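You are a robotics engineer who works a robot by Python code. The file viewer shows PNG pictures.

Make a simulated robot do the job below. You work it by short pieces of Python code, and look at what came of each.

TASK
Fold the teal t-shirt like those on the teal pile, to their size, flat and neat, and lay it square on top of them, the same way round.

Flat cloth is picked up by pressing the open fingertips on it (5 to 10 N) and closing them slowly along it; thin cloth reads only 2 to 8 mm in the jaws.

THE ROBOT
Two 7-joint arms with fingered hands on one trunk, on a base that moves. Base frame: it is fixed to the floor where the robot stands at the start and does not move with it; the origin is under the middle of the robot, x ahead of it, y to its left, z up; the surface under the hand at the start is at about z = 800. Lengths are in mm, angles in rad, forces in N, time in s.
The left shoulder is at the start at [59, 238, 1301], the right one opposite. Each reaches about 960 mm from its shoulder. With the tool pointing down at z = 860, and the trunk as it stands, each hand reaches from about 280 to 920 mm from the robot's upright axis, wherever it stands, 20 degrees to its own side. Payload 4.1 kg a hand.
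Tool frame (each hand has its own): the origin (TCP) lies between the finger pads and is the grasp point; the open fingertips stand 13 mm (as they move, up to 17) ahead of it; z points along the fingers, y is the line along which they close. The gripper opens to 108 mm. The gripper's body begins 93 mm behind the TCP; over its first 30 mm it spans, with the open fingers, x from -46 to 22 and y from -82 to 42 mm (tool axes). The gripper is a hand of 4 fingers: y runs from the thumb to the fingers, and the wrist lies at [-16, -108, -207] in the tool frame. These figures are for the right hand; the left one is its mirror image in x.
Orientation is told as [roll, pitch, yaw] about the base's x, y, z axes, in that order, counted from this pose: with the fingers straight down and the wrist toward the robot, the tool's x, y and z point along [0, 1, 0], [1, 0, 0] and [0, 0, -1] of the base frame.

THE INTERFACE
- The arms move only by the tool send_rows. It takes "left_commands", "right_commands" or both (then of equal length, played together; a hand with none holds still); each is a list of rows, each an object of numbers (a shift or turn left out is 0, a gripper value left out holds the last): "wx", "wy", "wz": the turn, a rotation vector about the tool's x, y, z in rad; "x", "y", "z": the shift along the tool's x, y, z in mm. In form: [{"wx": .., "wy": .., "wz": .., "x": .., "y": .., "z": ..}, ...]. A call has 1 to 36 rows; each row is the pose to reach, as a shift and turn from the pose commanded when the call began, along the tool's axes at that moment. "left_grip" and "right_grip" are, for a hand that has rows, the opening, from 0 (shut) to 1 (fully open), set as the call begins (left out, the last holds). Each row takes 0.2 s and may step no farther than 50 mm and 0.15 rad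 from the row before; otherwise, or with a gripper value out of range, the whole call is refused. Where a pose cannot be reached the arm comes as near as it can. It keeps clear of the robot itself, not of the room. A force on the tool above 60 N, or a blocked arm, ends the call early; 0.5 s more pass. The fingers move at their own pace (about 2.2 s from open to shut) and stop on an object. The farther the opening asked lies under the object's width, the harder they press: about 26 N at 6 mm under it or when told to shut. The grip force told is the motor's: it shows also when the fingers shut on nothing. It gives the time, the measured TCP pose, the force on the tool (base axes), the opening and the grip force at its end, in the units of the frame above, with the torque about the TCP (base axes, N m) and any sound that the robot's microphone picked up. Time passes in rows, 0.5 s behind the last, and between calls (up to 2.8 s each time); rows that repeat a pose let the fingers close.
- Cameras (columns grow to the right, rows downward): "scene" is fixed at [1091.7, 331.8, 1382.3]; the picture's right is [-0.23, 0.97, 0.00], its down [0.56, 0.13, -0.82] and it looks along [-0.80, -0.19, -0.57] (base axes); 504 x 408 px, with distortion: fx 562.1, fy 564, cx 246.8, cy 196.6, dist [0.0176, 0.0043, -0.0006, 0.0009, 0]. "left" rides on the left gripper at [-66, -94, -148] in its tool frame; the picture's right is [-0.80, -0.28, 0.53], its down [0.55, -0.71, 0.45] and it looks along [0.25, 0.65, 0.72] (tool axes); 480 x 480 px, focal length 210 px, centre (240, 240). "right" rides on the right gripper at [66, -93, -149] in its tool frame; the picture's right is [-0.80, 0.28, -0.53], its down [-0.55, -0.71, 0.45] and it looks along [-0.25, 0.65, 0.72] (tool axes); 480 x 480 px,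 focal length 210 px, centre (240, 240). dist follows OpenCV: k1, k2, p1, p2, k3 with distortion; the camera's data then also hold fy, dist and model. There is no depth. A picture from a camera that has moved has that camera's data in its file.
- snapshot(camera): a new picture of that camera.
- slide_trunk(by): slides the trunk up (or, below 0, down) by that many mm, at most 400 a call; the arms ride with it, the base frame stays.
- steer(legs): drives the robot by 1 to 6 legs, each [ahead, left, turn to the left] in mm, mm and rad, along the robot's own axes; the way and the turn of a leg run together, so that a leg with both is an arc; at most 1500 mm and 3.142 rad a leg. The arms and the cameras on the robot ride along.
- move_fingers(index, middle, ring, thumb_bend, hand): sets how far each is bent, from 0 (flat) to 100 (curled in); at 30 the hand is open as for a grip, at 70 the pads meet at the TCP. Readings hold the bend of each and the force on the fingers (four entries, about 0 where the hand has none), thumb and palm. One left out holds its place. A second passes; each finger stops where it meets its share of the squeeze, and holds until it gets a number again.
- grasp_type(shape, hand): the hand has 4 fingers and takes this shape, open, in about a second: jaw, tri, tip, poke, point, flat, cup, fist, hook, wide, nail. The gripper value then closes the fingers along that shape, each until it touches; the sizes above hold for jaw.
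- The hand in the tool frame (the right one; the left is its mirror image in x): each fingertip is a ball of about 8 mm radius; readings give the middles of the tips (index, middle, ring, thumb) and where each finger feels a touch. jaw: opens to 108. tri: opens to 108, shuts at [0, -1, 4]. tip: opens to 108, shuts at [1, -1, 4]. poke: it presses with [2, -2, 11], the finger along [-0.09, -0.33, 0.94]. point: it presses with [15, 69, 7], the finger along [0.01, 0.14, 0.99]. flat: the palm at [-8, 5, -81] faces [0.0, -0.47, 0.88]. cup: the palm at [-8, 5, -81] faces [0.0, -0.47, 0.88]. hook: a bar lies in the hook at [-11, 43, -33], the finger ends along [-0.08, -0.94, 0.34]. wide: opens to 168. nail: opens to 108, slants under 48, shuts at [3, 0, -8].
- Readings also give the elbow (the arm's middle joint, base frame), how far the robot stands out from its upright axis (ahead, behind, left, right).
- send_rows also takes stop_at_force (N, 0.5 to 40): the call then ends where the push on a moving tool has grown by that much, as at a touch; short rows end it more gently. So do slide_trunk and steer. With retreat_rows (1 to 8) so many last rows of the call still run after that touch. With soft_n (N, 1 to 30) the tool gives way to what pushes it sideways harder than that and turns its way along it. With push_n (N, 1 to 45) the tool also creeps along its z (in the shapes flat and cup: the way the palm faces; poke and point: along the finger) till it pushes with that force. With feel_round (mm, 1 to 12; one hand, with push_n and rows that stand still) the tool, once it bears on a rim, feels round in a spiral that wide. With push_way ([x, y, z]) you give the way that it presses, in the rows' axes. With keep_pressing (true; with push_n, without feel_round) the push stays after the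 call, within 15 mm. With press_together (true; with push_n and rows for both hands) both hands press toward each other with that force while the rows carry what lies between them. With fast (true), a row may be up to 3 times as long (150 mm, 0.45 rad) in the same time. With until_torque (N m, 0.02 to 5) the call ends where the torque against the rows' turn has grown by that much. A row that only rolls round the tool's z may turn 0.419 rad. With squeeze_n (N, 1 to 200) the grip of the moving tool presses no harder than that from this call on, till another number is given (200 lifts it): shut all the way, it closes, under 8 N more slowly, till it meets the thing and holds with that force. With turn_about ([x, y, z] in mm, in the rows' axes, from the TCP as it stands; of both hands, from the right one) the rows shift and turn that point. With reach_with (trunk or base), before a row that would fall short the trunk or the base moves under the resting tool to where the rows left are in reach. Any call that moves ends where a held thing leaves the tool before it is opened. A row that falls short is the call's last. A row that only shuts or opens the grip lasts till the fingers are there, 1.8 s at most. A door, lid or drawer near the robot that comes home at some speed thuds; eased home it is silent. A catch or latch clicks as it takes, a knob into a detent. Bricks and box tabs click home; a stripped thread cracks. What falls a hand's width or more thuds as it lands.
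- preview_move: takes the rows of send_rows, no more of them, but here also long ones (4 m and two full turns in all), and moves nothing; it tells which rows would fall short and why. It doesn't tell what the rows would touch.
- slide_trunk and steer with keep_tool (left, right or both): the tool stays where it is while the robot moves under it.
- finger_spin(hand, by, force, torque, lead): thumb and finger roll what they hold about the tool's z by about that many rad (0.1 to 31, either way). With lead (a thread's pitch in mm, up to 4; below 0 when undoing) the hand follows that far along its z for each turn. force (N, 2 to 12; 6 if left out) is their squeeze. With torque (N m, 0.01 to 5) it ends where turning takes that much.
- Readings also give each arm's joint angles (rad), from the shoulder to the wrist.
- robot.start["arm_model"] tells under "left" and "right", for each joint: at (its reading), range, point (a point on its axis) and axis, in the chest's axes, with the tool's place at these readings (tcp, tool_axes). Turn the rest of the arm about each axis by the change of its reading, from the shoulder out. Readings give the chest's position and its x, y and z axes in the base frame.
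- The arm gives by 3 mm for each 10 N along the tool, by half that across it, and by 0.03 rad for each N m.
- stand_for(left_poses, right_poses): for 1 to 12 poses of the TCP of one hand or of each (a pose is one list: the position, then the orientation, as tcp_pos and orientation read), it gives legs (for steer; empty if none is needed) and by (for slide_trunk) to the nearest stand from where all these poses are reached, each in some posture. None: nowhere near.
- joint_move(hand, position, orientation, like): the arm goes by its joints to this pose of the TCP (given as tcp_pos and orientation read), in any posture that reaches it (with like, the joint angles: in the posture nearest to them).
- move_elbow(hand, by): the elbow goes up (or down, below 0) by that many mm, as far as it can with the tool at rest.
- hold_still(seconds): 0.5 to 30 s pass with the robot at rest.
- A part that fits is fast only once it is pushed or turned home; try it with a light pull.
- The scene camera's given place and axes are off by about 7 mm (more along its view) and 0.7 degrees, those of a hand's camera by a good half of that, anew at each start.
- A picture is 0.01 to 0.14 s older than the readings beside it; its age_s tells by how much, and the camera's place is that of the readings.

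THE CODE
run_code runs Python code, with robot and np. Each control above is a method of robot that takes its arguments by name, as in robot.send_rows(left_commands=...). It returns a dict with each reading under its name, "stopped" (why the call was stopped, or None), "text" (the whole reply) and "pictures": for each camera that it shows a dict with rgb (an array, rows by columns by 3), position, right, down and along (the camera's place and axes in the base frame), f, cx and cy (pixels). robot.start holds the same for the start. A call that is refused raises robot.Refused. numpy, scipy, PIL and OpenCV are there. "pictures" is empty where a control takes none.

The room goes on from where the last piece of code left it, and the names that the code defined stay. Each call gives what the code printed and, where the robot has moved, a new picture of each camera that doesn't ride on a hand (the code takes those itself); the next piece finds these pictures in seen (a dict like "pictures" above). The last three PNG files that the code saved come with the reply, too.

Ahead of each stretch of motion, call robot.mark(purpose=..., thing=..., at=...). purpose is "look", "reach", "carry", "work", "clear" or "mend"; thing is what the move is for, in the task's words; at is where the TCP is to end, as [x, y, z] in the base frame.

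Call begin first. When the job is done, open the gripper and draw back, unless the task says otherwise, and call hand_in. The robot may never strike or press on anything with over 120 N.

Request:
begin()

```text
The code runs in /workdir/runs/start0.
clock: 0.0
left_tcp_pos: [398.6, 533.7, 1106.6]
left_orientation: [0.0, 0.002, 0.0]
left_wrist_force: [0.0, 0.0, 0.0]
left_ft_torque: [0.0, 0.0, 0.0]
left_opening: 107.6
left_finger_force: 0.0
left_shape: jaw
left_bend: [30.0, 30.0, 30.0, 30.0]
left_finger forces: [0.1, 0.0, 0.1, 0.0, 0.1, 0.1]
left_fingertips: [[-8.8, 61.1, 3.4], [10.2, 61.5, 4.5], [28.2, 61.9, -0.8], [7.4, -60.6, 1.3]]
left_joint angles: [-0.548, 1.216, 0.691, 2.389, 1.213, -1.278, 0.452]
left_elbow: [-34.0, 599.0, 1206.0]
right_tcp_pos: [564.2, 14.1, 1051.1]
right_orientation: [-0.002, 0.002, 0.0]
right_wrist_force: [0.0, 0.0, 0.0]
right_ft_torque: [0.0, 0.0, 0.0]
right_opening: 107.6
right_finger_force: 0.1
right_shape: jaw
right_bend: [30.0, 30.0, 30.0, 30.0]
right_finger forces: [0.0, 0.0, 0.1, 0.0, 0.1, 0.1]
right_fingertips: [[9.1, 60.4, 4.0], [-9.8, 61.4, 4.0], [-28.1, 62.5, 0.1], [-7.2, -60.5, 2.3]]
right_joint angles: [0.586, -0.185, -0.545, 1.96, -0.278, -2.004, 0.588]
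right_elbow: [288.0, -131.0, 996.0]
trunk travel left (down, up): [-805.0, 135.0]
robot x, y, heading: [-0.6, -2.0, -0.001]
stands out: [650.0, 290.0, 680.0, 310.0]
chest position: [3.0, 3.2, 1298.1]
chest axes: [[1.0, 0.0, -0.0023], [0.0, 1.0, -0.0025], [0.0023, 0.0025, 1.0]]
at 0 s; pictures: scene
```

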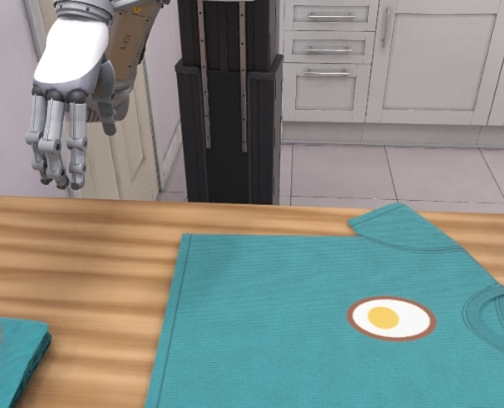

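```python
import numpy as np, cv2
from PIL import Image
print(robot.start.keys())
P={}
for c in ['scene','left','right']:
    r=robot.snapshot(camera=c)
    p=r['pictures'][c]
    P[c]=p
    print(c,{k:v for k,v in p.items() if k!='rgb'})
    Image.fromarray(p['rgb']).resize((p['rgb'].shape[1]*2,p['rgb'].shape[0]*2),Image.LANCZOS).save(f'{c}0.png')
print(robot.start['arm_model'])
```

```text
dict_keys(['stopped', 'text', 'clock', 'left_tcp_pos', 'left_orientation', 'left_wrist_force', 'left_ft_torque', 'left_opening', 'left_finger_force', 'left_shape', 'left_bend', 'left_finger forces', 'left_fingertips', 'left_joint angles', 'left_elbow', 'right_tcp_pos', 'right_orientation', 'right_wrist_force', 'right_ft_torque', 'right_opening', 'right_finger_force', 'right_shape', 'right_bend', 'right_finger forces', 'right_fingertips', 'right_joint angles', 'right_elbow', 'trunk travel left (down, up)', 'robot x, y, heading', 'stands out', 'chest position', 'chest axes', 'pictures', 'arm_model'])
scene {'position': array([1091.7,  331.8, 1382.3]), 'right': array([-0.2294,  0.9733,  0.    ]), 'down': array([ 0.5571,  0.1313, -0.82  ]), 'along': array([-0.7981, -0.1881, -0.5724]), 'f': 562.1, 'cx': 246.8, 'cy': 196.6, 'fy': 564.0, 'dist': array([ 0.0176,  0.0043, -0.0006,  0.0009,  0.    ]), 'model': 'radial', 'age_s': 0.04}
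left {'position': array([ 306.1,  467.8, 1255.3]), 'right': array([-0.2843, -0.7989, -0.5302]), 'down': array([-0.7069,  0.5482, -0.447 ]), 'along': array([ 0.6476,  0.2477, -0.7205]), 'f': 210.4, 'cx': 240.0, 'cy': 240.0, 'age_s': 0.014}
right {'position': array([ 471.6,   80.8, 1199.9]), 'right': array([ 0.2845, -0.7963,  0.5338]), 'down': array([-0.7067, -0.5505, -0.4444]), 'along': array([ 0.6478, -0.2508, -0.7194]), 'f': 210.4, 'cx': 240.0, 'cy': 240.0, 'age_s': 0.03}
{'left': {'at': [-0.54856, 1.21649, 0.69063, 2.39023, 1.213, -1.27828, 0.45187], 'range': [[-1.15192, 2.96706], [-0.40143, 2.56563], [-2.56563, 2.56563], [0.03491, 2.51327], [-2.86234, 2.86234], [-2.00713, 2.00713], [-3.00197, 3.00197]], 'point': [[67.0, 162.4, 0.9], [55.7, 235.1, 4.1], [19.3, 339.8, -25.8], [-36.5, 595.7, -90.9], [68.7, 579.3, -62.6], [284.5, 543.6, 19.9], [317.8, 543.8, -23.9]], 'axis': [[0.0007, -0.9546, -0.2979], [0.8544, 0.1553, -0.4958], [0.3167, -0.9122, 0.26], [0.2269, -0.1933, -0.9545], [-0.8602, 0.4199, -0.2895], [-0.3484, -0.8983, -0.2677], [-0.6046, -0.0029, 0.7965]], 'slides': [False, False, False, False, False, False, False], 'tcp': [393.5, 528.2, -186.8], 'tool_axes': [[0.0006, 1.0, 0.0041], [1.0, -0.0006, 0.0035], [0.0035, 0.0041, -1.0]]}, 'right': {'at': [0.58591, -0.185, -0.54454, 1.95966, -0.27803, -2.00294, 0.58835], 'range': [[-1.15192, 2.96706], [-0.40143, 2.56563], [-2.56563, 2.56563], [0.03491, 2.51327], [-2.86234, 2.86234], [-2.00713, 2.00713], [-3.00197, 3.00197]], 'point': [[67.0, -168.9, 0.0], [79.1, -241.4, 3.3], [135.5, -215.0, -93.2], [285.3, -133.4, -302.2], [343.4, -66.2, -237.0], [450.5, -8.0, -37.5], [483.7, -7.8, -81.3]], 'axis': [[-0.0007, -0.9561, 0.2931], [-0.832, -0.1621, -0.5306], [0.4911, 0.2297, -0.8403], [0.6517, -0.7369, 0.1795], [0.3486, 0.5012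, 0.792], [0.4418, -0.8331, 0.3328], [0.6046, 0.0024, -0.7965]], 'slides': [False, False, False, False, False, False, False], 'tcp': [559.4, 8.9, -244.0], 'tool_axes': [[0.0003, 1.0, 0.0033], [1.0, -0.0004, 0.0035], [0.0035, 0.0033, -1.0]]}}
at 0 s; pictures: scene0.png, left0.png, right0.png
```

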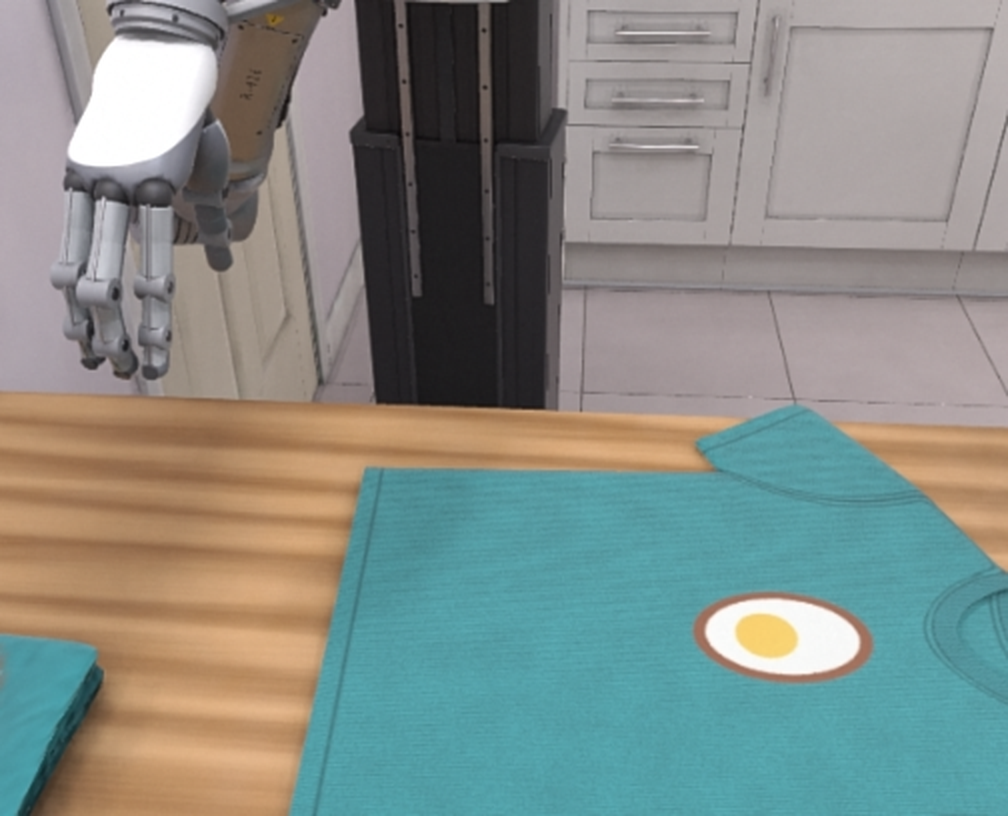

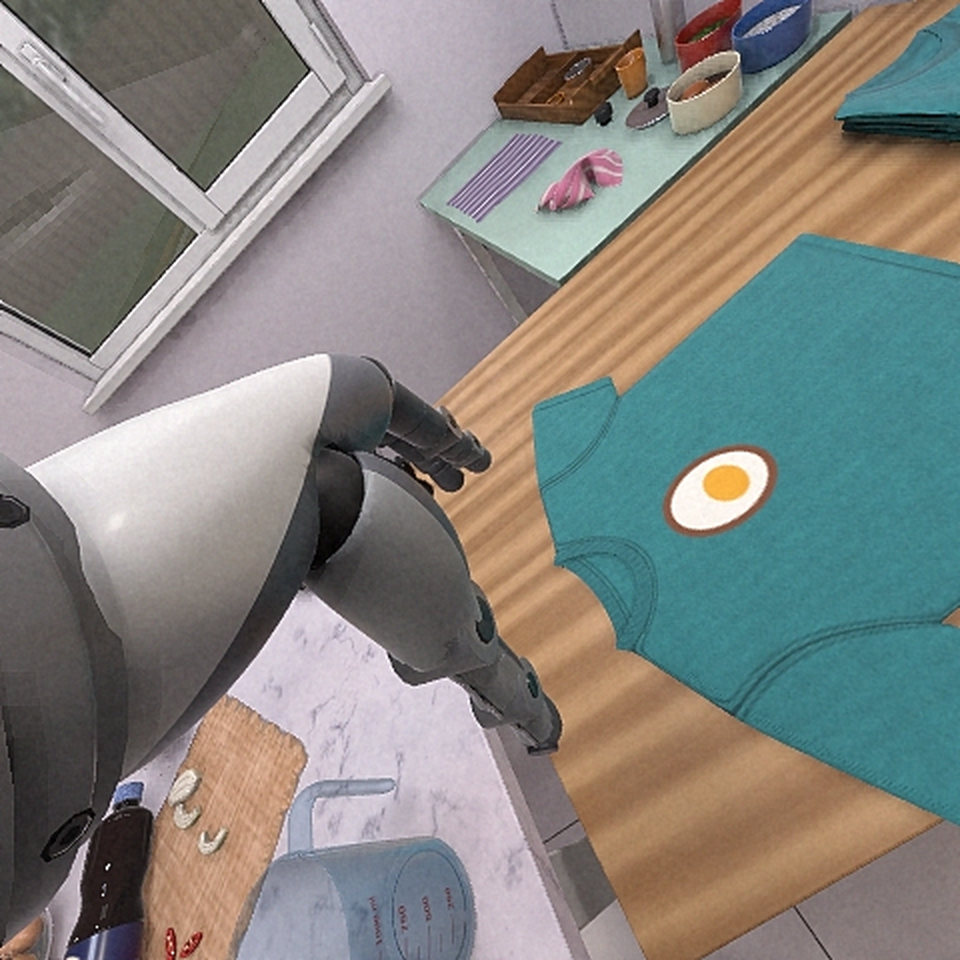

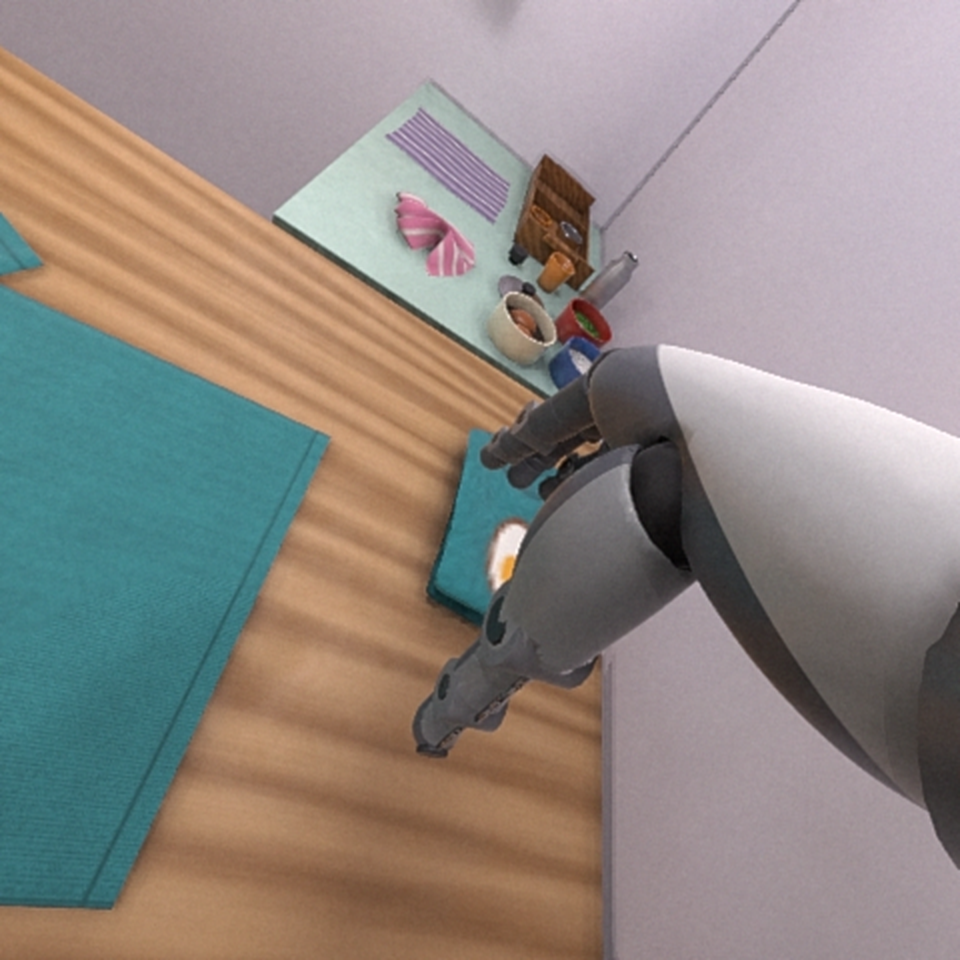

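```python
def proj(p,X):
    X=np.asarray(X,float)
    d=X-p['position']
    x=d@p['right'];y=d@p['down'];z=d@p['along']
    z=np.where(z<1,np.nan,z)
    a=x/z;b=y/z
    if 'dist' in p:
        k1,k2,p1,p2,k3=p['dist'];r2=a*a+b*b
        f=1+k1*r2+k2*r2*r2+k3*r2**3
        a,b=a*f+2*p1*a*b+p2*(r2+2*a*a), b*f+p1*(r2+2*b*b)+2*p2*a*b
    return np.stack([p['cx']+p['f']*a,p['cy']+p.get('fy',p['f'])*b],-1)
def ray(p,u,v):
    a=(u-p['cx'])/p['f'];b=(v-p['cy'])/p.get('fy',p['f'])
    if 'dist' in p:
        K=np.array([[p['f'],0,p['cx']],[0,p['fy'],p['cy']],[0,0,1]])
        a,b=cv2.undistortPoints(np.array([[[u,v]]],float),K,np.array(p['dist'])).ravel()
    d=a*p['right']+b*p['down']+p['along']
    return d/np.linalg.norm(d)
def bp(p,u,v,z=800):
    d=ray(p,u,v);t=(z-p['position'][2])/d[2]
    return p['position']+t*d
def ortho(p,z=800,xr=(200,1200),yr=(-600,800),s=1.0,grid=True):
    # image: up = +x, left = +y
    xs=np.arange(xr[1],xr[0],-1/s);ys=np.arange(yr[1],yr[0],-1/s)
    Y,X=np.meshgrid(ys,xs)
    uv=proj(p,np.stack([X,Y,np.full_like(X,z)],-1))
    uv=np.nan_to_num(uv,nan=-100).astype(np.float32)
    im=cv2.remap(p['rgb'],uv[...,0],uv[...,1],cv2.INTER_CUBIC)
    im=np.ascontiguousarray(im)
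    if grid:
        ov=im.copy()
        for x in range(int(np.ceil(xr[0]/100)*100),int(xr[1]),100):
            r=int((xr[1]-x)*s);cv2.line(ov,(0,r),(im.shape[1],r),(255,255,0),1);cv2.putText(im,str(x),(2,r-2),0,0.45,(255,255,255),1);cv2.putText(ov,str(x),(2,r-2),0,0.45,(255,255,255),1)
        for y in range(int(np.ceil(yr[0]/100)*100),int(yr[1]),100):
            c=int((yr[1]-y)*s);cv2.line(ov,(c,0),(c,im.shape[0]),(255,255,0),1);cv2.putText(im,str(y),(c+2,12),0,0.45,(255,255,255),1);cv2.putText(ov,str(y),(c+2,12),0,0.45,(255,255,255),1)
        im=cv2.addWeighted(im,0.7,ov,0.3,0)
    return im
def save(im,n): Image.fromarray(im).save(n)
for c in P: save(ortho(P[c]),f'o_{c}.png')
```

```text
at 0 s; pictures: o_scene.png, o_left.png, o_right.png
```

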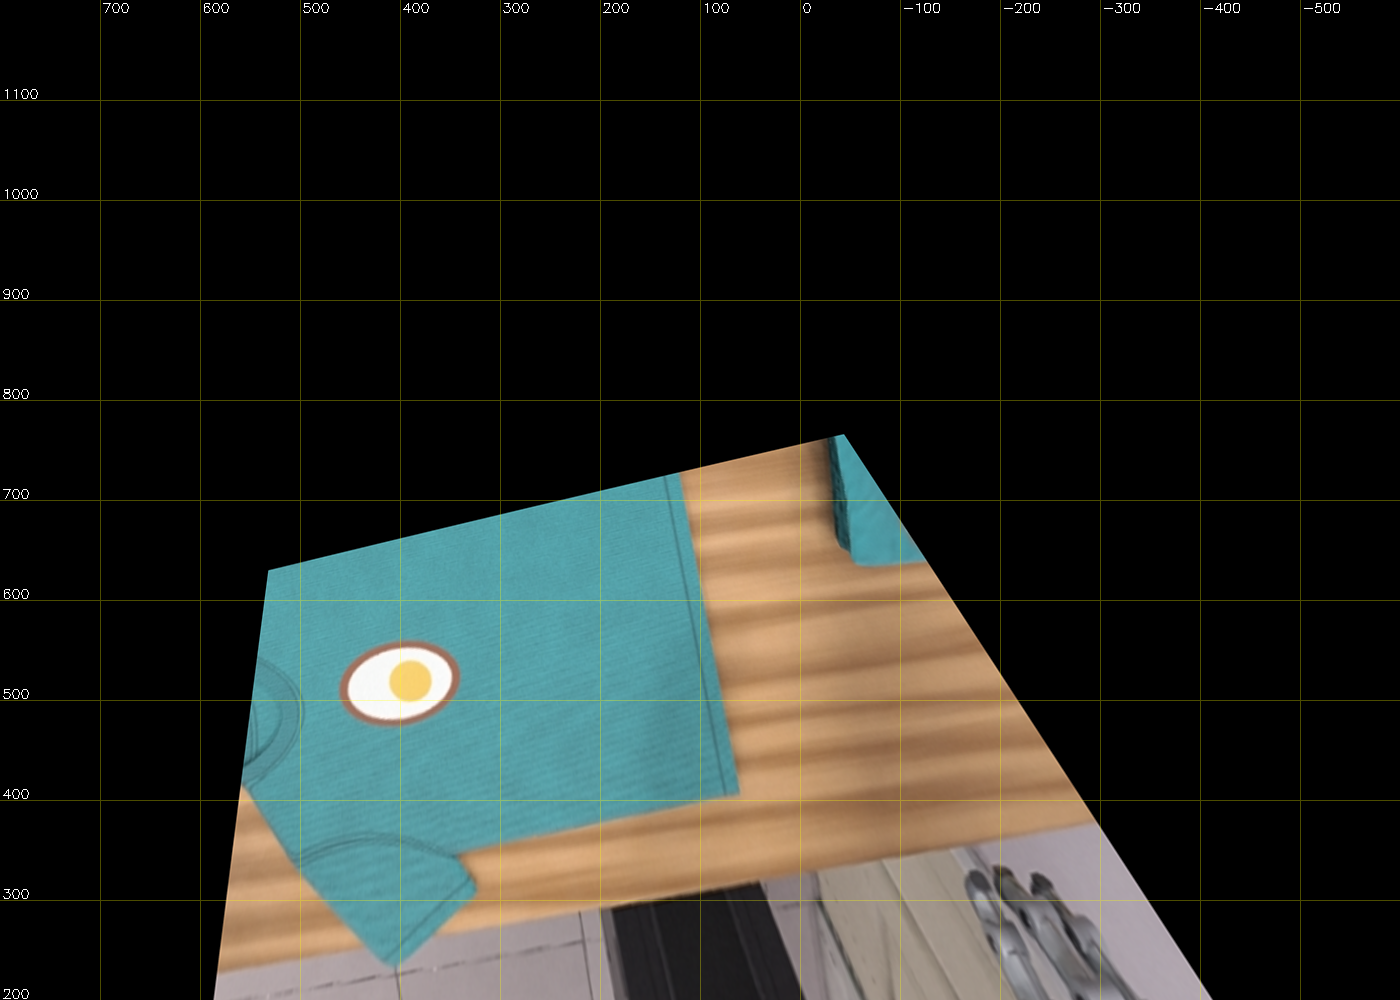

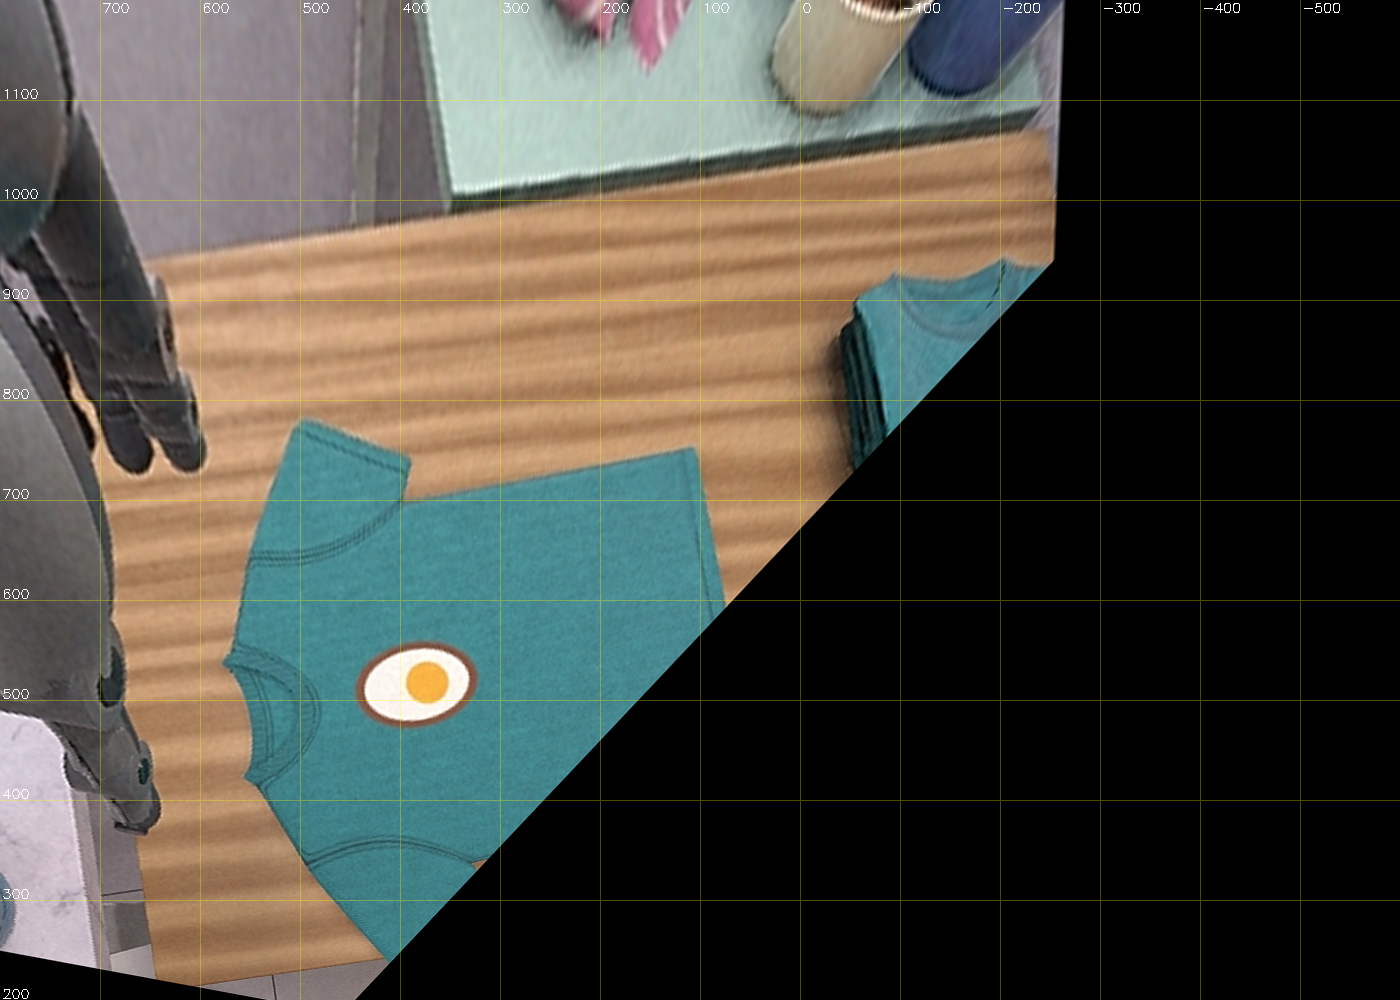

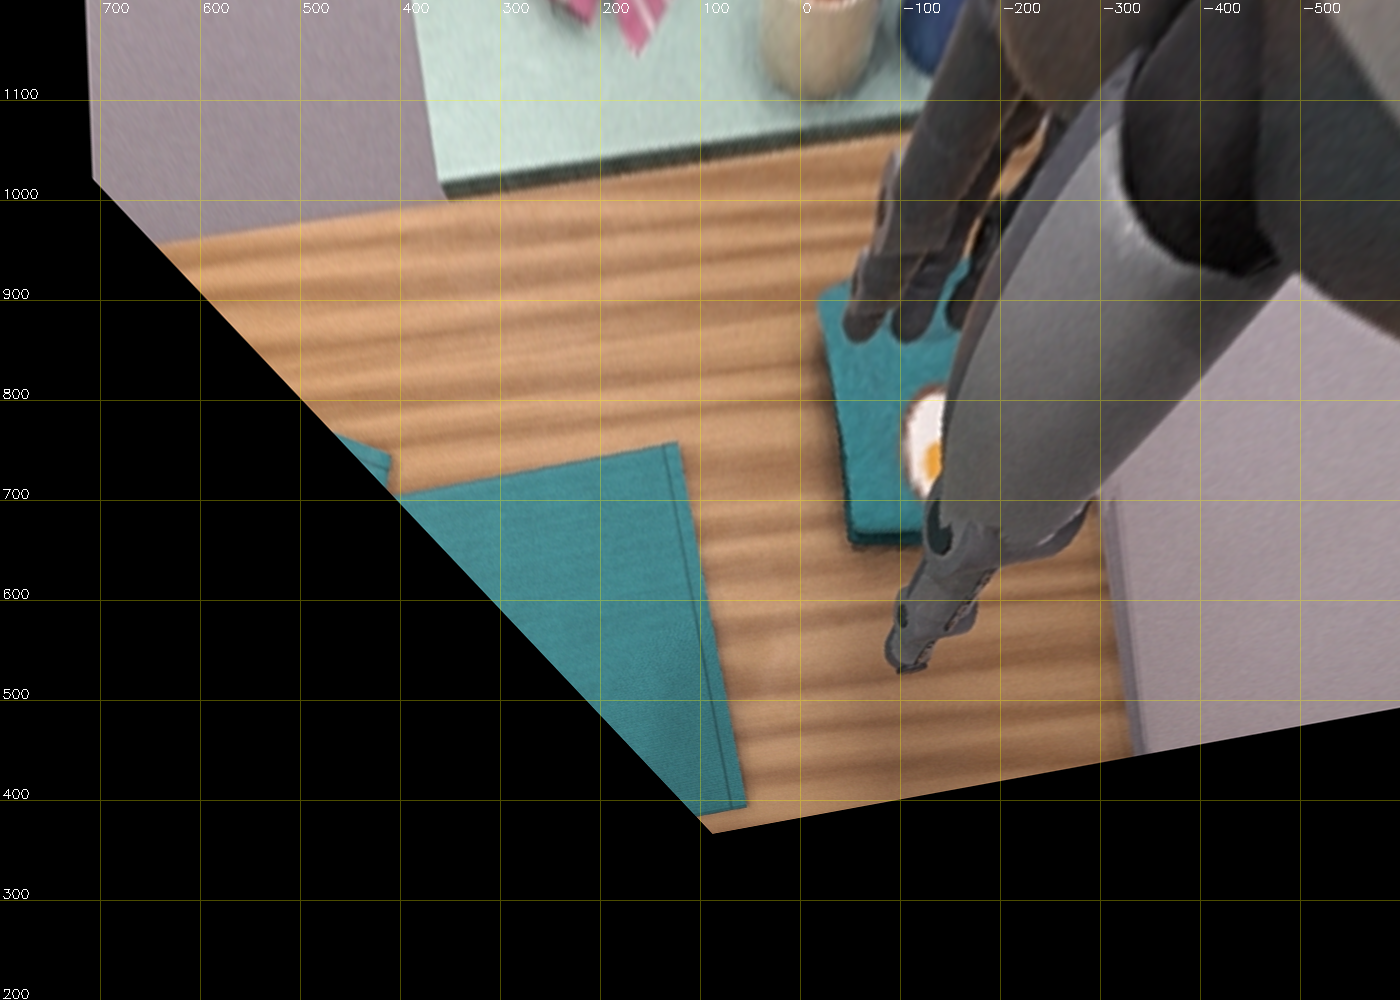

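```python
def snap(c,n=4):
    ims=[]
    for i in range(n):
        p=robot.snapshot(camera=c)['pictures'][c]; ims.append(p['rgb'].astype(np.float32))
    p=dict(p); p['rgb']=np.clip(np.mean(ims,0)+0.5,0,255).astype(np.uint8); return p
def crop(p,u0,v0,u1,v1,k=6,g=1.0):
    im=p['rgb'][v0:v1,u0:u1]
    im=cv2.resize(im,None,fx=k,fy=k,interpolation=cv2.INTER_CUBIC)
    if g!=1: im=(255*(im/255.)**g).astype(np.uint8)
    return im
P0={c:snap(c,6) for c in ['scene','left','right']}
save(crop(P0['left'],400,0,480,90,10,0.7),'a.png')
save(crop(P0['left'],250,170,400,380,5,0.8),'b.png')
save(crop(P0['scene'],0,300,90,408,9,0.7),'c.png')
print(robot.snapshot(camera='scene')['text'])
```

```text
taken
at 0 s; pictures: a.png, b.png, c.png
```

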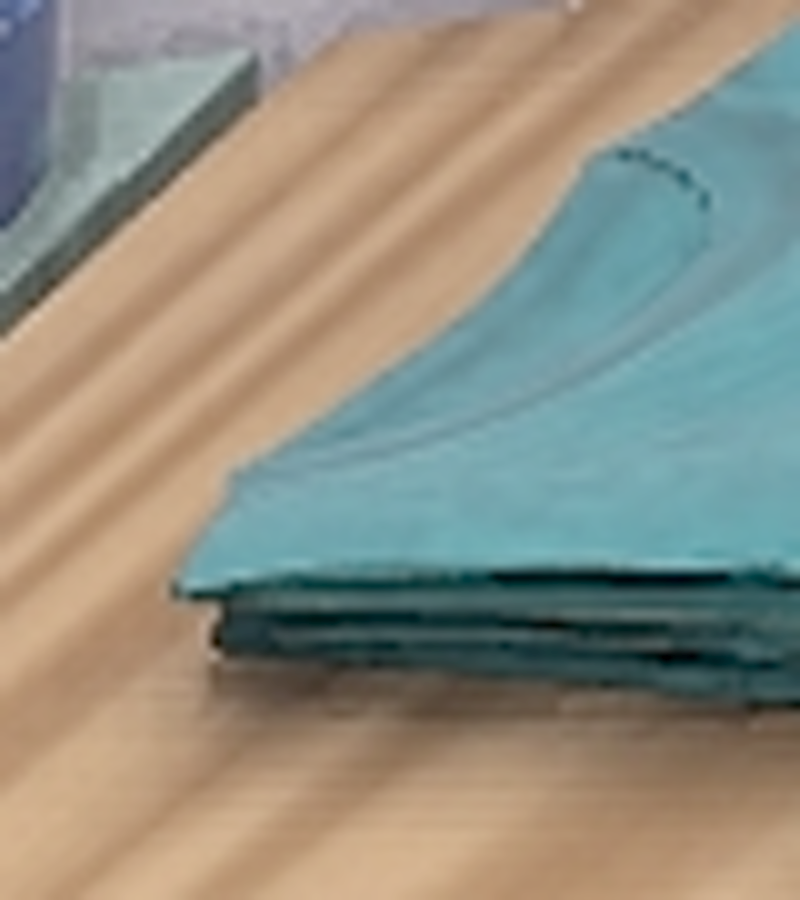

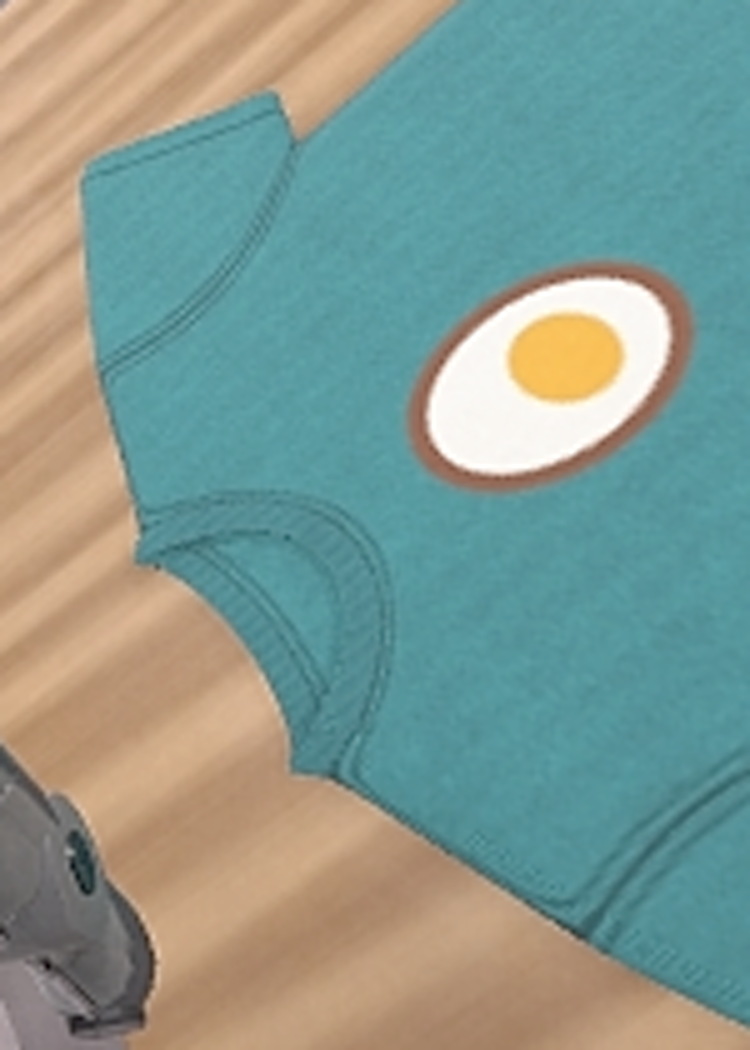

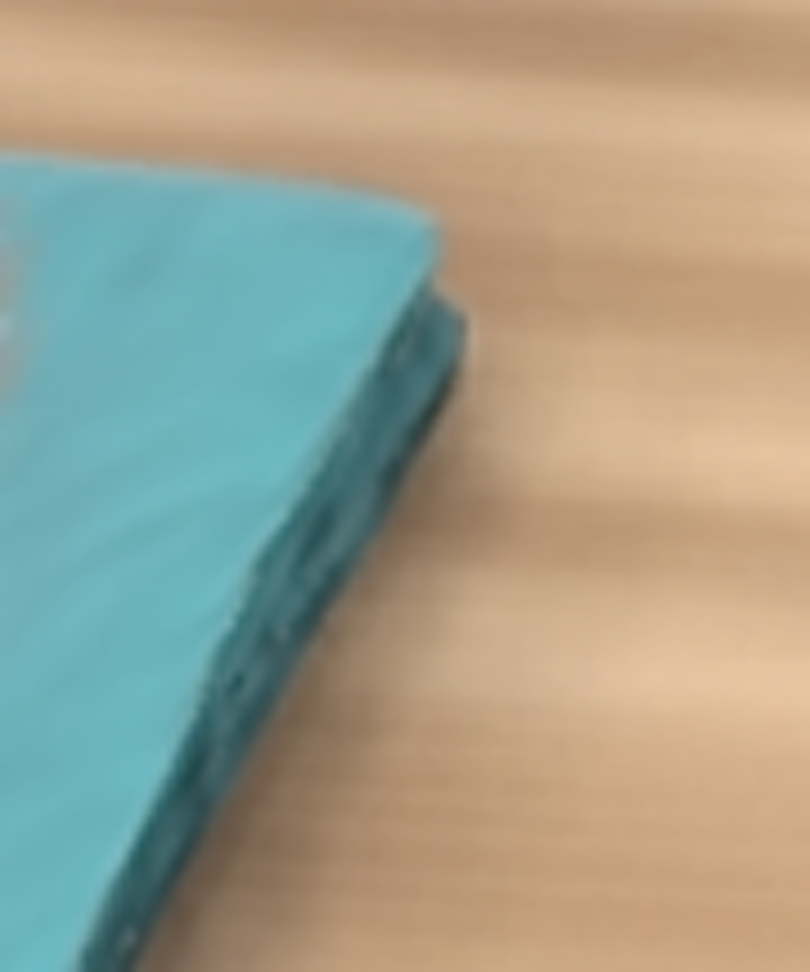

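```python
from scipy.spatial.transform import Rotation as Rot, Slerp
R0=np.array([[0,1,0],[1,0,0],[0,0,-1]],float).T
def Rm(rpy): return Rot.from_euler('xyz',rpy).as_matrix()@R0
def rpy_of(R): return Rot.from_matrix(R@R0.T).as_euler('xyz')
ps=P0['scene']
for uv in [(160,190),(179,137),(290,143),(500,150)]: print('floor',bp(ps,*uv,z=0).round())
pr=P0['right']
for uv in [(301,330),(301,478),(305,330),(305,478)]: print('tab edge',bp(pr,*uv,z=800).round())
# camera mounts
MT={}
for h in ['left','right']:
    R=Rm(robot.start[h+'_orientation']);t=np.array(robot.start[h+'_tcp_pos']);p=P0[h]
    MT[h]=(R.T@(p['position']-t),R.T@np.stack([p['right'],p['down'],p['along']],1))
    print(MT[h])
def vcam(h,pos,rpy):
    R=Rm(rpy);A=R@MT[h][1]
    return dict(position=np.array(pos)+R@MT[h][0],right=A[:,0],down=A[:,1],along=A[:,2],f=210.4,cx=240,cy=240)
pile=np.array([[650,-50,830],[885,-20,830],[910,-200,830],[675,-230,830]])
im=P0['right']['rgb'].copy()
for pos,rpy,col in [((560,0,1020),(0,0,-0.6),(255,0,0)),((560,-40,980),(0,0,-0.5),(0,255,0)),((540,0,1000),(0,0.4,0),(0,0,255)),((530,-10,1000),(0,0.35,-0.4),(255,255,0))]:
    uv=proj(vcam('right',pos,rpy),pile);cv2.polylines(im,[uv.astype(np.int32)],True,col,1)
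save(cv2.resize(im,None,fx=2,fy=2),'a.png')
r=robot.preview_move(right_commands=[dict(x=-20,z=40,wz=0.5)])
print(r)
```

```text
floor [-797. -503.    0.]
floor [-1268.  -577.     0.]
floor [-1336.   -20.     0.]
floor [-1499.   981.     0.]
tab edge [ 698. -299.  800.]
tab edge [ 446. -333.  800.]
tab edge [ 704. -312.  800.]
tab edge [ 447. -343.  800.]
(array([ -65.9       ,  -92.7972148 , -148.51470272]), array([[-0.7989    ,  0.5482    ,  0.2477    ],
       [-0.28323903, -0.70600459,  0.6490397 ],
       [ 0.53076754,  0.44841291,  0.71920336]]))
(array([  66.40263779,  -92.8974146 , -148.74760521]), array([[-0.79736714, -0.54960727, -0.24936329],
       [ 0.28343183, -0.70580979,  0.6492375 ],
       [-0.53277426,  0.44691262,  0.71860313]]))
{'stopped': None, 'text': "right hand would fall short: row 1 (row 1: the arm would meet the robot's body; short by 34.0 mm and 0.367 rad; another posture of the arm reaches the last pose; with reach_with the robot looks for a place from which the rows are in reach)\nright fingertips at the last pose, as now bent (base frame): [[621.0, -28.0, 1008.0], [613.0, -46.0, 1008.0], [604.0, -61.0, 1012.0], [506.0, 16.0, 1010.0]]", 'right hand would fall short': "row 1 (row 1: the arm would meet the robot's body; short by 34.0 mm and 0.367 rad; another posture of the arm reaches the last pose; with reach_with the robot looks for a place from which the rows are in reach)", 'right fingertips at the last pose, as now bent (base frame)': [[621.0, -28.0, 1008.0], [613.0, -46.0, 1008.0], [604.0, -61.0, 1012.0], [506.0, 16.0, 1010.0]], 'pictures': {}}
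at 0 s; pictures: scene, a.png
```

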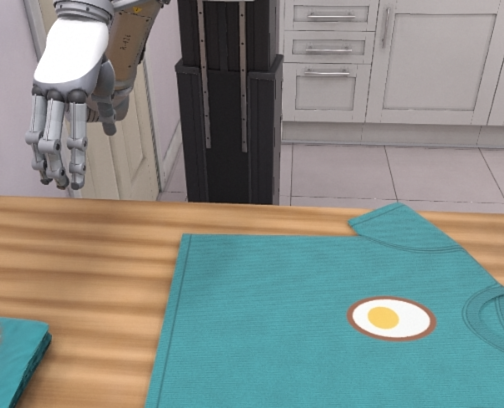

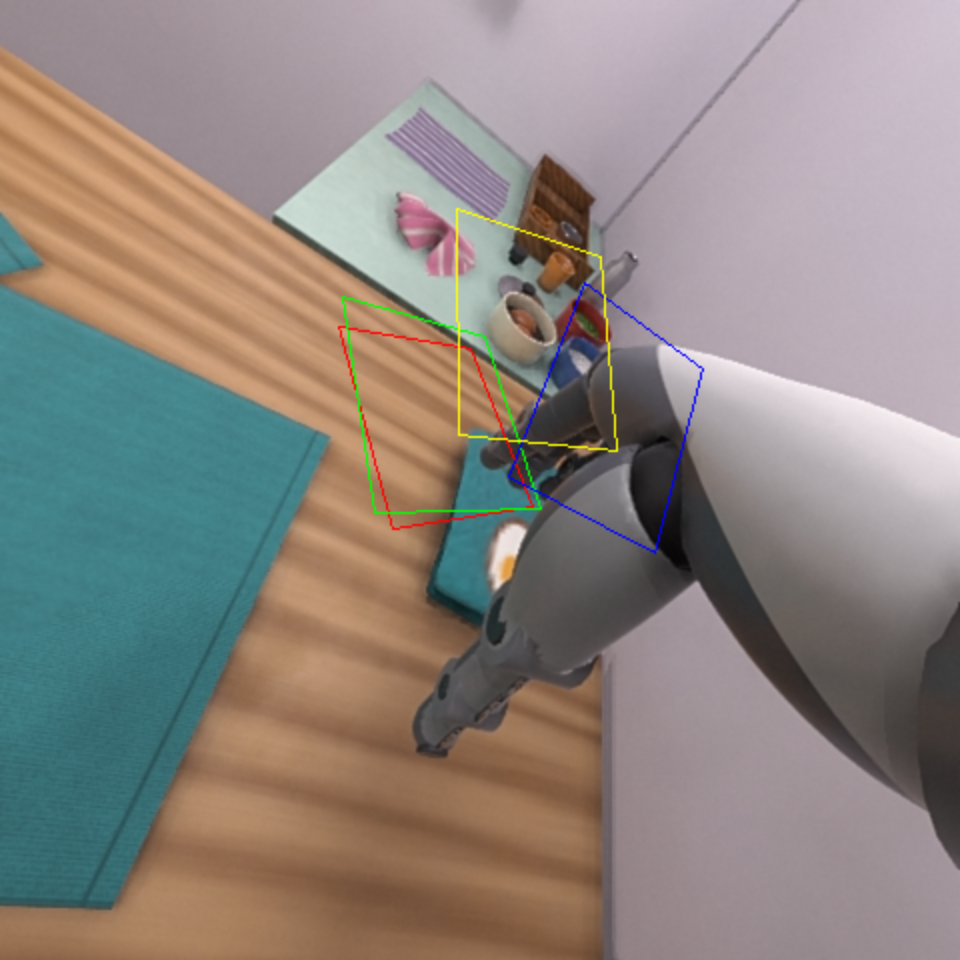

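```python
from scipy.optimize import least_squares
AM=robot.start['arm_model']
def fk(h,q,chest=None):
    m=AM[h];R=np.eye(3);t=np.zeros(3);pts=[]
    for i in range(7):
        a=np.array(m['axis'][i]);a=a/np.linalg.norm(a);p=np.array(m['point'][i])
        pts.append(R@p+t)
        Ri=Rot.from_rotvec(a*(q[i]-m['at'][i])).as_matrix()
        t=R@(p-Ri@p)+t;R=R@Ri
    tcp=R@np.array(m['tcp'])+t;Rt=R@np.array(m['tool_axes']).T
    pts=np.array(pts)
    if chest is not None:
        c,A=chest;tcp=c+A@tcp;Rt=A@Rt;pts=c+pts@A.T
    return tcp,Rt,pts
def chest_of(r): return np.array(r['chest position']),np.array(r['chest axes']).T
def Rz(a): return Rot.from_euler('z',a).as_matrix()
def stand(x,y,a,z=1298): return np.array([x,y,z])+Rz(a)@np.array([3.6,5.2,0]),Rz(a)
S=robot.start
for h in ['left','right']:
    t,R,pts=fk(h,S[h+'_joint angles'],chest_of(S));print(t.round(1),rpy_of(R).round(3),pts[3].round())
def ik(h,pos,R,q0,chest,w=0.5):
    lo,hi=np.array(AM[h]['range']).T
    def f(q):
        t,Rt,_=fk(h,q,chest)
        return np.r_[t-pos,200*Rot.from_matrix(Rt@R.T).as_rotvec(),w*(q-q0)]
    s=least_squares(f,np.clip(q0,lo+1e-3,hi-1e-3),bounds=(lo,hi))
    return s.x,np.linalg.norm(s.fun[:6])
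def allik(h,pos,rpy,chest,n=14):
    lo,hi=np.array(AM[h]['range']).T;out=[]
    rng=np.random.default_rng(0)
    for i in range(n):
        q0=np.array(S[h+'_joint angles'])+rng.normal(0,0.7,7)
        q,e=ik(h,np.array(pos,float),Rm(rpy),q0,chest)
        if e<2: out.append((fk(h,q,chest)[2][3].round(),q.round(2)))
    return sorted(out,key=lambda o:o[0][1])
a=0.187
Lp=[[400,525,815,0,0,a],[490,505,980,0,0,a],[575,560,815,0,0,a]]
Rp=[[485,100,815,0,0,a],[575,115,980,0,0,a],[660,130,815,0,0,a]]
print(robot.stand_for(left_poses=Lp,right_poses=Rp))
for st in [(0,0,0),(-20,200,0.15)]:
    print(st)
    for h,p in [('right',Rp[0]),('right',Rp[1]),('left',Lp[0]),('left',Lp[1])]:
        o=allik(h,p[:3],p[3:],stand(*st));print(h,p,len(o))
        for k in o[::max(1,len(o)//3)]: print('   ',k)
```

```text
[ 396.3  531.4 1109.2] [ 0.001 -0.002  0.001] [ -34.  599. 1206.]
[ 561.6   11.5 1052.8] [ 0.    -0.001  0.   ] [ 288. -131.  996.]
{'stopped': None, 'text': 'legs: []\nby: -200.0', 'legs': [], 'by': -200.0, 'pictures': {}}
(0, 0, 0)
right [485, 100, 815, 0, 0, 0.187] 14
    (array([ 391., -271., 1073.]), array([ 0.92,  0.29, -1.66,  1.81,  0.2 , -1.44,  1.75]))
    (array([ 251., -239.,  956.]), array([ 0.44,  0.12, -1.19,  1.73, -0.14, -1.49,  1.15]))
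    (array([ 186., -194.,  933.]), array([ 0.26, -0.03, -1.  ,  1.69, -0.3 , -1.44,  0.89]))
    (array([ 83., -69., 953.]), array([-0.04, -0.4 , -0.66,  1.62, -0.6 , -1.23,  0.41]))
right [575, 115, 980, 0, 0, 0.187] 14
    (array([ 458., -262., 1201.]), array([ 1.26,  0.37, -1.47,  1.88,  0.58, -1.48,  1.66]))
    (array([ 332., -177., 1015.]), array([ 0.71, -0.01, -0.88,  1.76,  0.04, -1.75,  0.93]))
    (array([ 285., -124.,  994.]), array([ 0.58, -0.19, -0.72,  1.71, -0.16, -1.73,  0.69]))
    (array([233., -59., 996.]), array([ 0.47, -0.4 , -0.54,  1.65, -0.4 , -1.65,  0.43]))
left [400, 525, 815, 0, 0, 0.187] 14
    (array([151., 228., 923.]), array([ 0.16, -0.1 ,  0.93,  2.03,  0.23, -1.55, -0.67]))
    (array([-28., 413., 969.]), array([-0.33,  0.45,  0.25,  2.05,  0.46, -1.16,  0.11]))
    (array([ -49.,  492., 1032.]), array([-0.41,  0.73,  0.04,  2.05,  0.45, -0.96,  0.43]))
    (array([ -24.,  577., 1136.]), array([-0.44,  1.11, -0.27,  2.02,  0.29, -0.7 ,  0.96]))
left [490, 505, 980, 0, 0, 0.187] 14
    (array([189., 351., 950.]), array([ 0.23,  0.26,  0.54,  2.16,  0.3 , -1.84, -0.12]))
    (array([  70.,  532., 1049.]), array([-0.09,  0.85,  0.15,  2.2 ,  0.64, -1.44,  0.52]))
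    (array([  55.,  585., 1128.]), array([-0.17,  1.11,  0.01,  2.21,  0.69, -1.22,  0.75]))
    (array([  60.,  616., 1216.]), array([-0.2 ,  1.37, -0.15,  2.2 ,  0.68, -1.  ,  0.98]))
(-20, 200, 0.15)
right [485, 100, 815, 0, 0, 0.187] 14
    (array([ 314., -260., 1093.]), array([ 0.56,  0.91, -1.42,  2.13,  0.01, -1.25,  1.59]))
    (array([ 142., -160.,  943.]), array([ 0.03,  0.44, -0.68,  2.09, -0.09, -1.35,  0.77]))
    (array([ 84., -51., 915.]), array([-0.09,  0.11, -0.42,  2.07, -0.17, -1.35,  0.37]))
    (array([ 59., 101., 936.]), array([-0.12, -0.33, -0.11,  2.04, -0.28, -1.3 , -0.13]))
right [575, 115, 980, 0, 0, 0.187] 14
    (array([ 386., -251., 1193.]), array([ 0.89,  1.01, -1.24,  2.25,  0.49, -1.37,  1.47]))
    (array([275., -88., 967.]), array([ 0.38,  0.31, -0.43,  2.16,  0.13, -1.79,  0.6 ]))
    (array([248.,  -6., 948.]), array([ 0.35,  0.07, -0.26,  2.12, -0.04, -1.81,  0.32]))
    (array([222., 114., 964.]), array([ 0.38, -0.28,  0.  ,  2.07, -0.3 , -1.77, -0.08]))
left [400, 525, 815, 0, 0, 0.187] 13
    (array([ 41., 308., 943.]), array([-0.08, -0.4 ,  0.18,  2.12, -0.18, -1.33, -0.35]))
    (array([-33., 539., 929.]), array([-0.16,  0.28, -0.35,  2.15, -0.06, -1.31,  0.45]))
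    (array([-22., 637., 966.]), array([-0.09,  0.56, -0.56,  2.16, -0.02, -1.27,  0.79]))
    (array([  25.,  729., 1036.]), array([ 0.09,  0.86, -0.88,  2.17, -0.01, -1.21,  1.2 ]))
left [490, 505, 980, 0, 0, 0.187] 13
    (array([161., 425., 943.]), array([ 0.3 , -0.1 , -0.05,  2.19, -0.18, -1.83,  0.08]))
    (array([142., 632., 985.]), array([ 0.32,  0.49, -0.45,  2.27,  0.22, -1.77,  0.75]))
    (array([ 148.,  693., 1031.]), array([ 0.39,  0.7 , -0.6 ,  2.29,  0.32, -1.69,  0.98]))
    (array([ 170.,  763., 1134.]), array([ 0.59,  0.99, -0.92,  2.32,  0.43, -1.5 ,  1.32]))
at 0 s; pictures: scene
```

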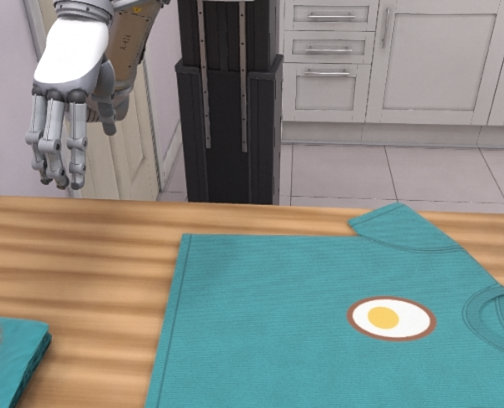

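```python
save(crop(P0['left'],0,270,360,480,4,0.9),'a.png')
pl=P0['left']
for z in [750,800,850,900]:
    print(z,[bp(pl,u/2,v/2,z).round()[:2].tolist() for u,v in [(492,730),(570,958),(305,590),(130,785),(95,950),(390,783),(400,850)]])
```

```text
750 [[417.0, 746.0], [225.0, 731.0], [782.0, 1060.0], [617.0, 1564.0], [387.0, 1562.0], [415.0, 910.0], [346.0, 908.0]]
800 [[406.0, 718.0], [233.0, 705.0], [735.0, 1002.0], [587.0, 1456.0], [379.0, 1454.0], [404.0, 866.0], [342.0, 864.0]]
850 [[395.0, 691.0], [241.0, 679.0], [688.0, 943.0], [556.0, 1347.0], [371.0, 1345.0], [393.0, 823.0], [338.0, 821.0]]
900 [[384.0, 663.0], [249.0, 653.0], [641.0, 884.0], [525.0, 1239.0], [363.0, 1237.0], [382.0, 779.0], [334.0, 777.0]]
at 0 s; pictures: a.png
```

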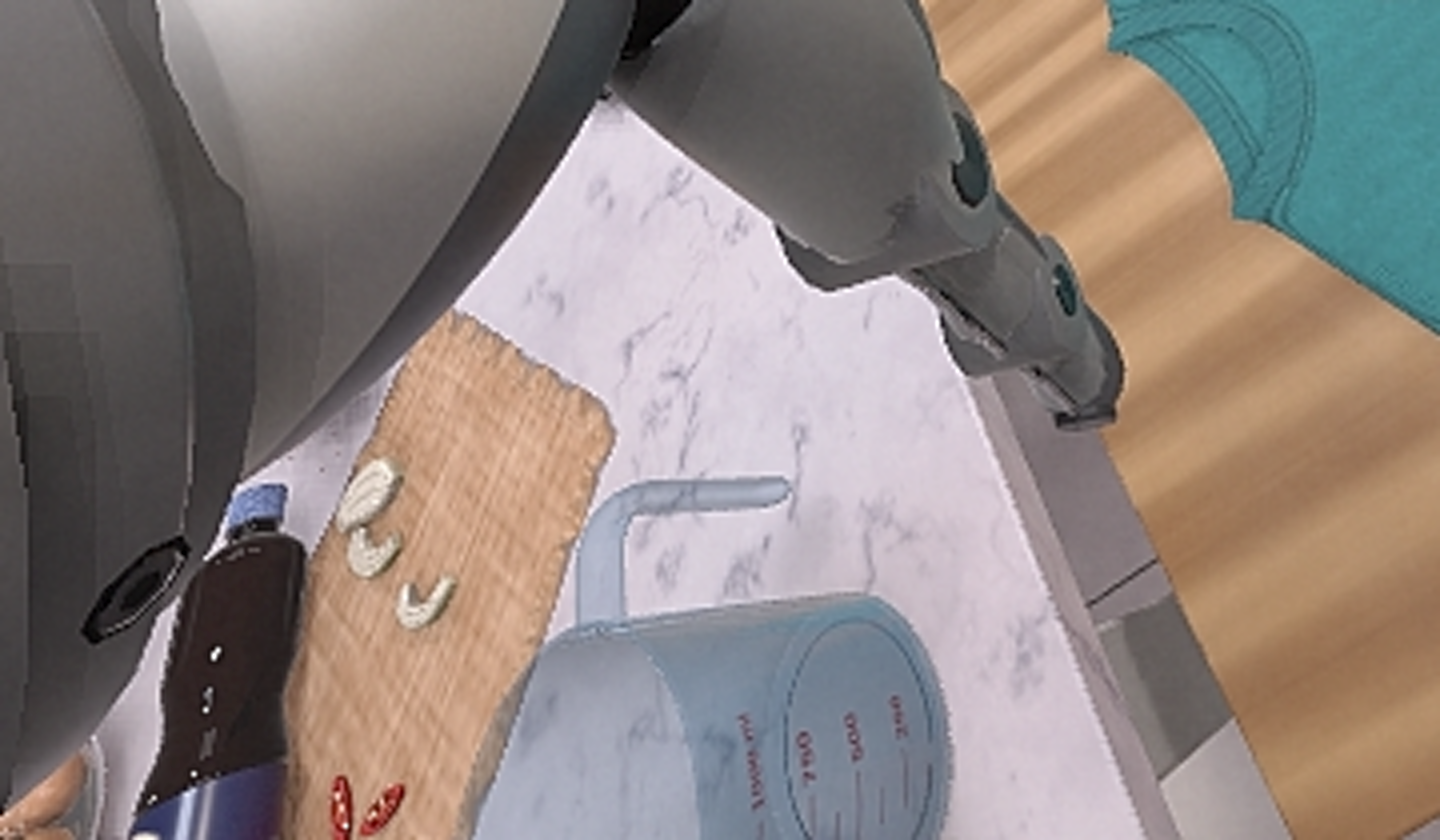

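```python
def tri(obs):
    A=np.zeros((3,3));b=np.zeros(3)
    for p,u,v in obs:
        d=ray(p,u,v);M=np.eye(3)-np.outer(d,d);A+=M;b+=M@p['position']
    X=np.linalg.solve(A,b)
    return X,[ (proj(p,X)-[u,v]).round(1).tolist() for p,u,v in obs]
save(crop(P0['right'],200,195,290,325,8,0.8),'a.png')
im=P0['right']['rgb'].copy()
for pos,rpy,col in [((485,100,850),(0,0,0.187),(255,0,0)),((575,115,980),(0,0,0.187),(0,255,0)),((520,60,930),(0,0,0),(0,0,255)),((540,0,950),(0,0.0,-0.5),(255,255,0)),((540,0,950),(0,0.3,-0.4),(255,0,255)),((560,0,980),(0,0.0,-0.8),(0,255,255))]:
    uv=proj(vcam('right',pos,rpy),pile);cv2.polylines(im,[uv.astype(np.int32)],True,col,1)
save(cv2.resize(im,None,fx=2,fy=2),'b.png')
im=P0['left']['rgb'].copy()
for pos,rpy,col in [((400,525,850),(0,0,0.187),(255,0,0)),((400,525,950),(0,0,0.0),(0,255,0)),((400,525,1050),(0,0,-0.3),(0,0,255))]:
    uv=proj(vcam('left',pos,rpy),pile);cv2.polylines(im,[uv.astype(np.int32)],True,col,1)
save(cv2.resize(im,None,fx=2,fy=2),'c.png')
```

```text
at 0 s; pictures: a.png, b.png, c.png
```

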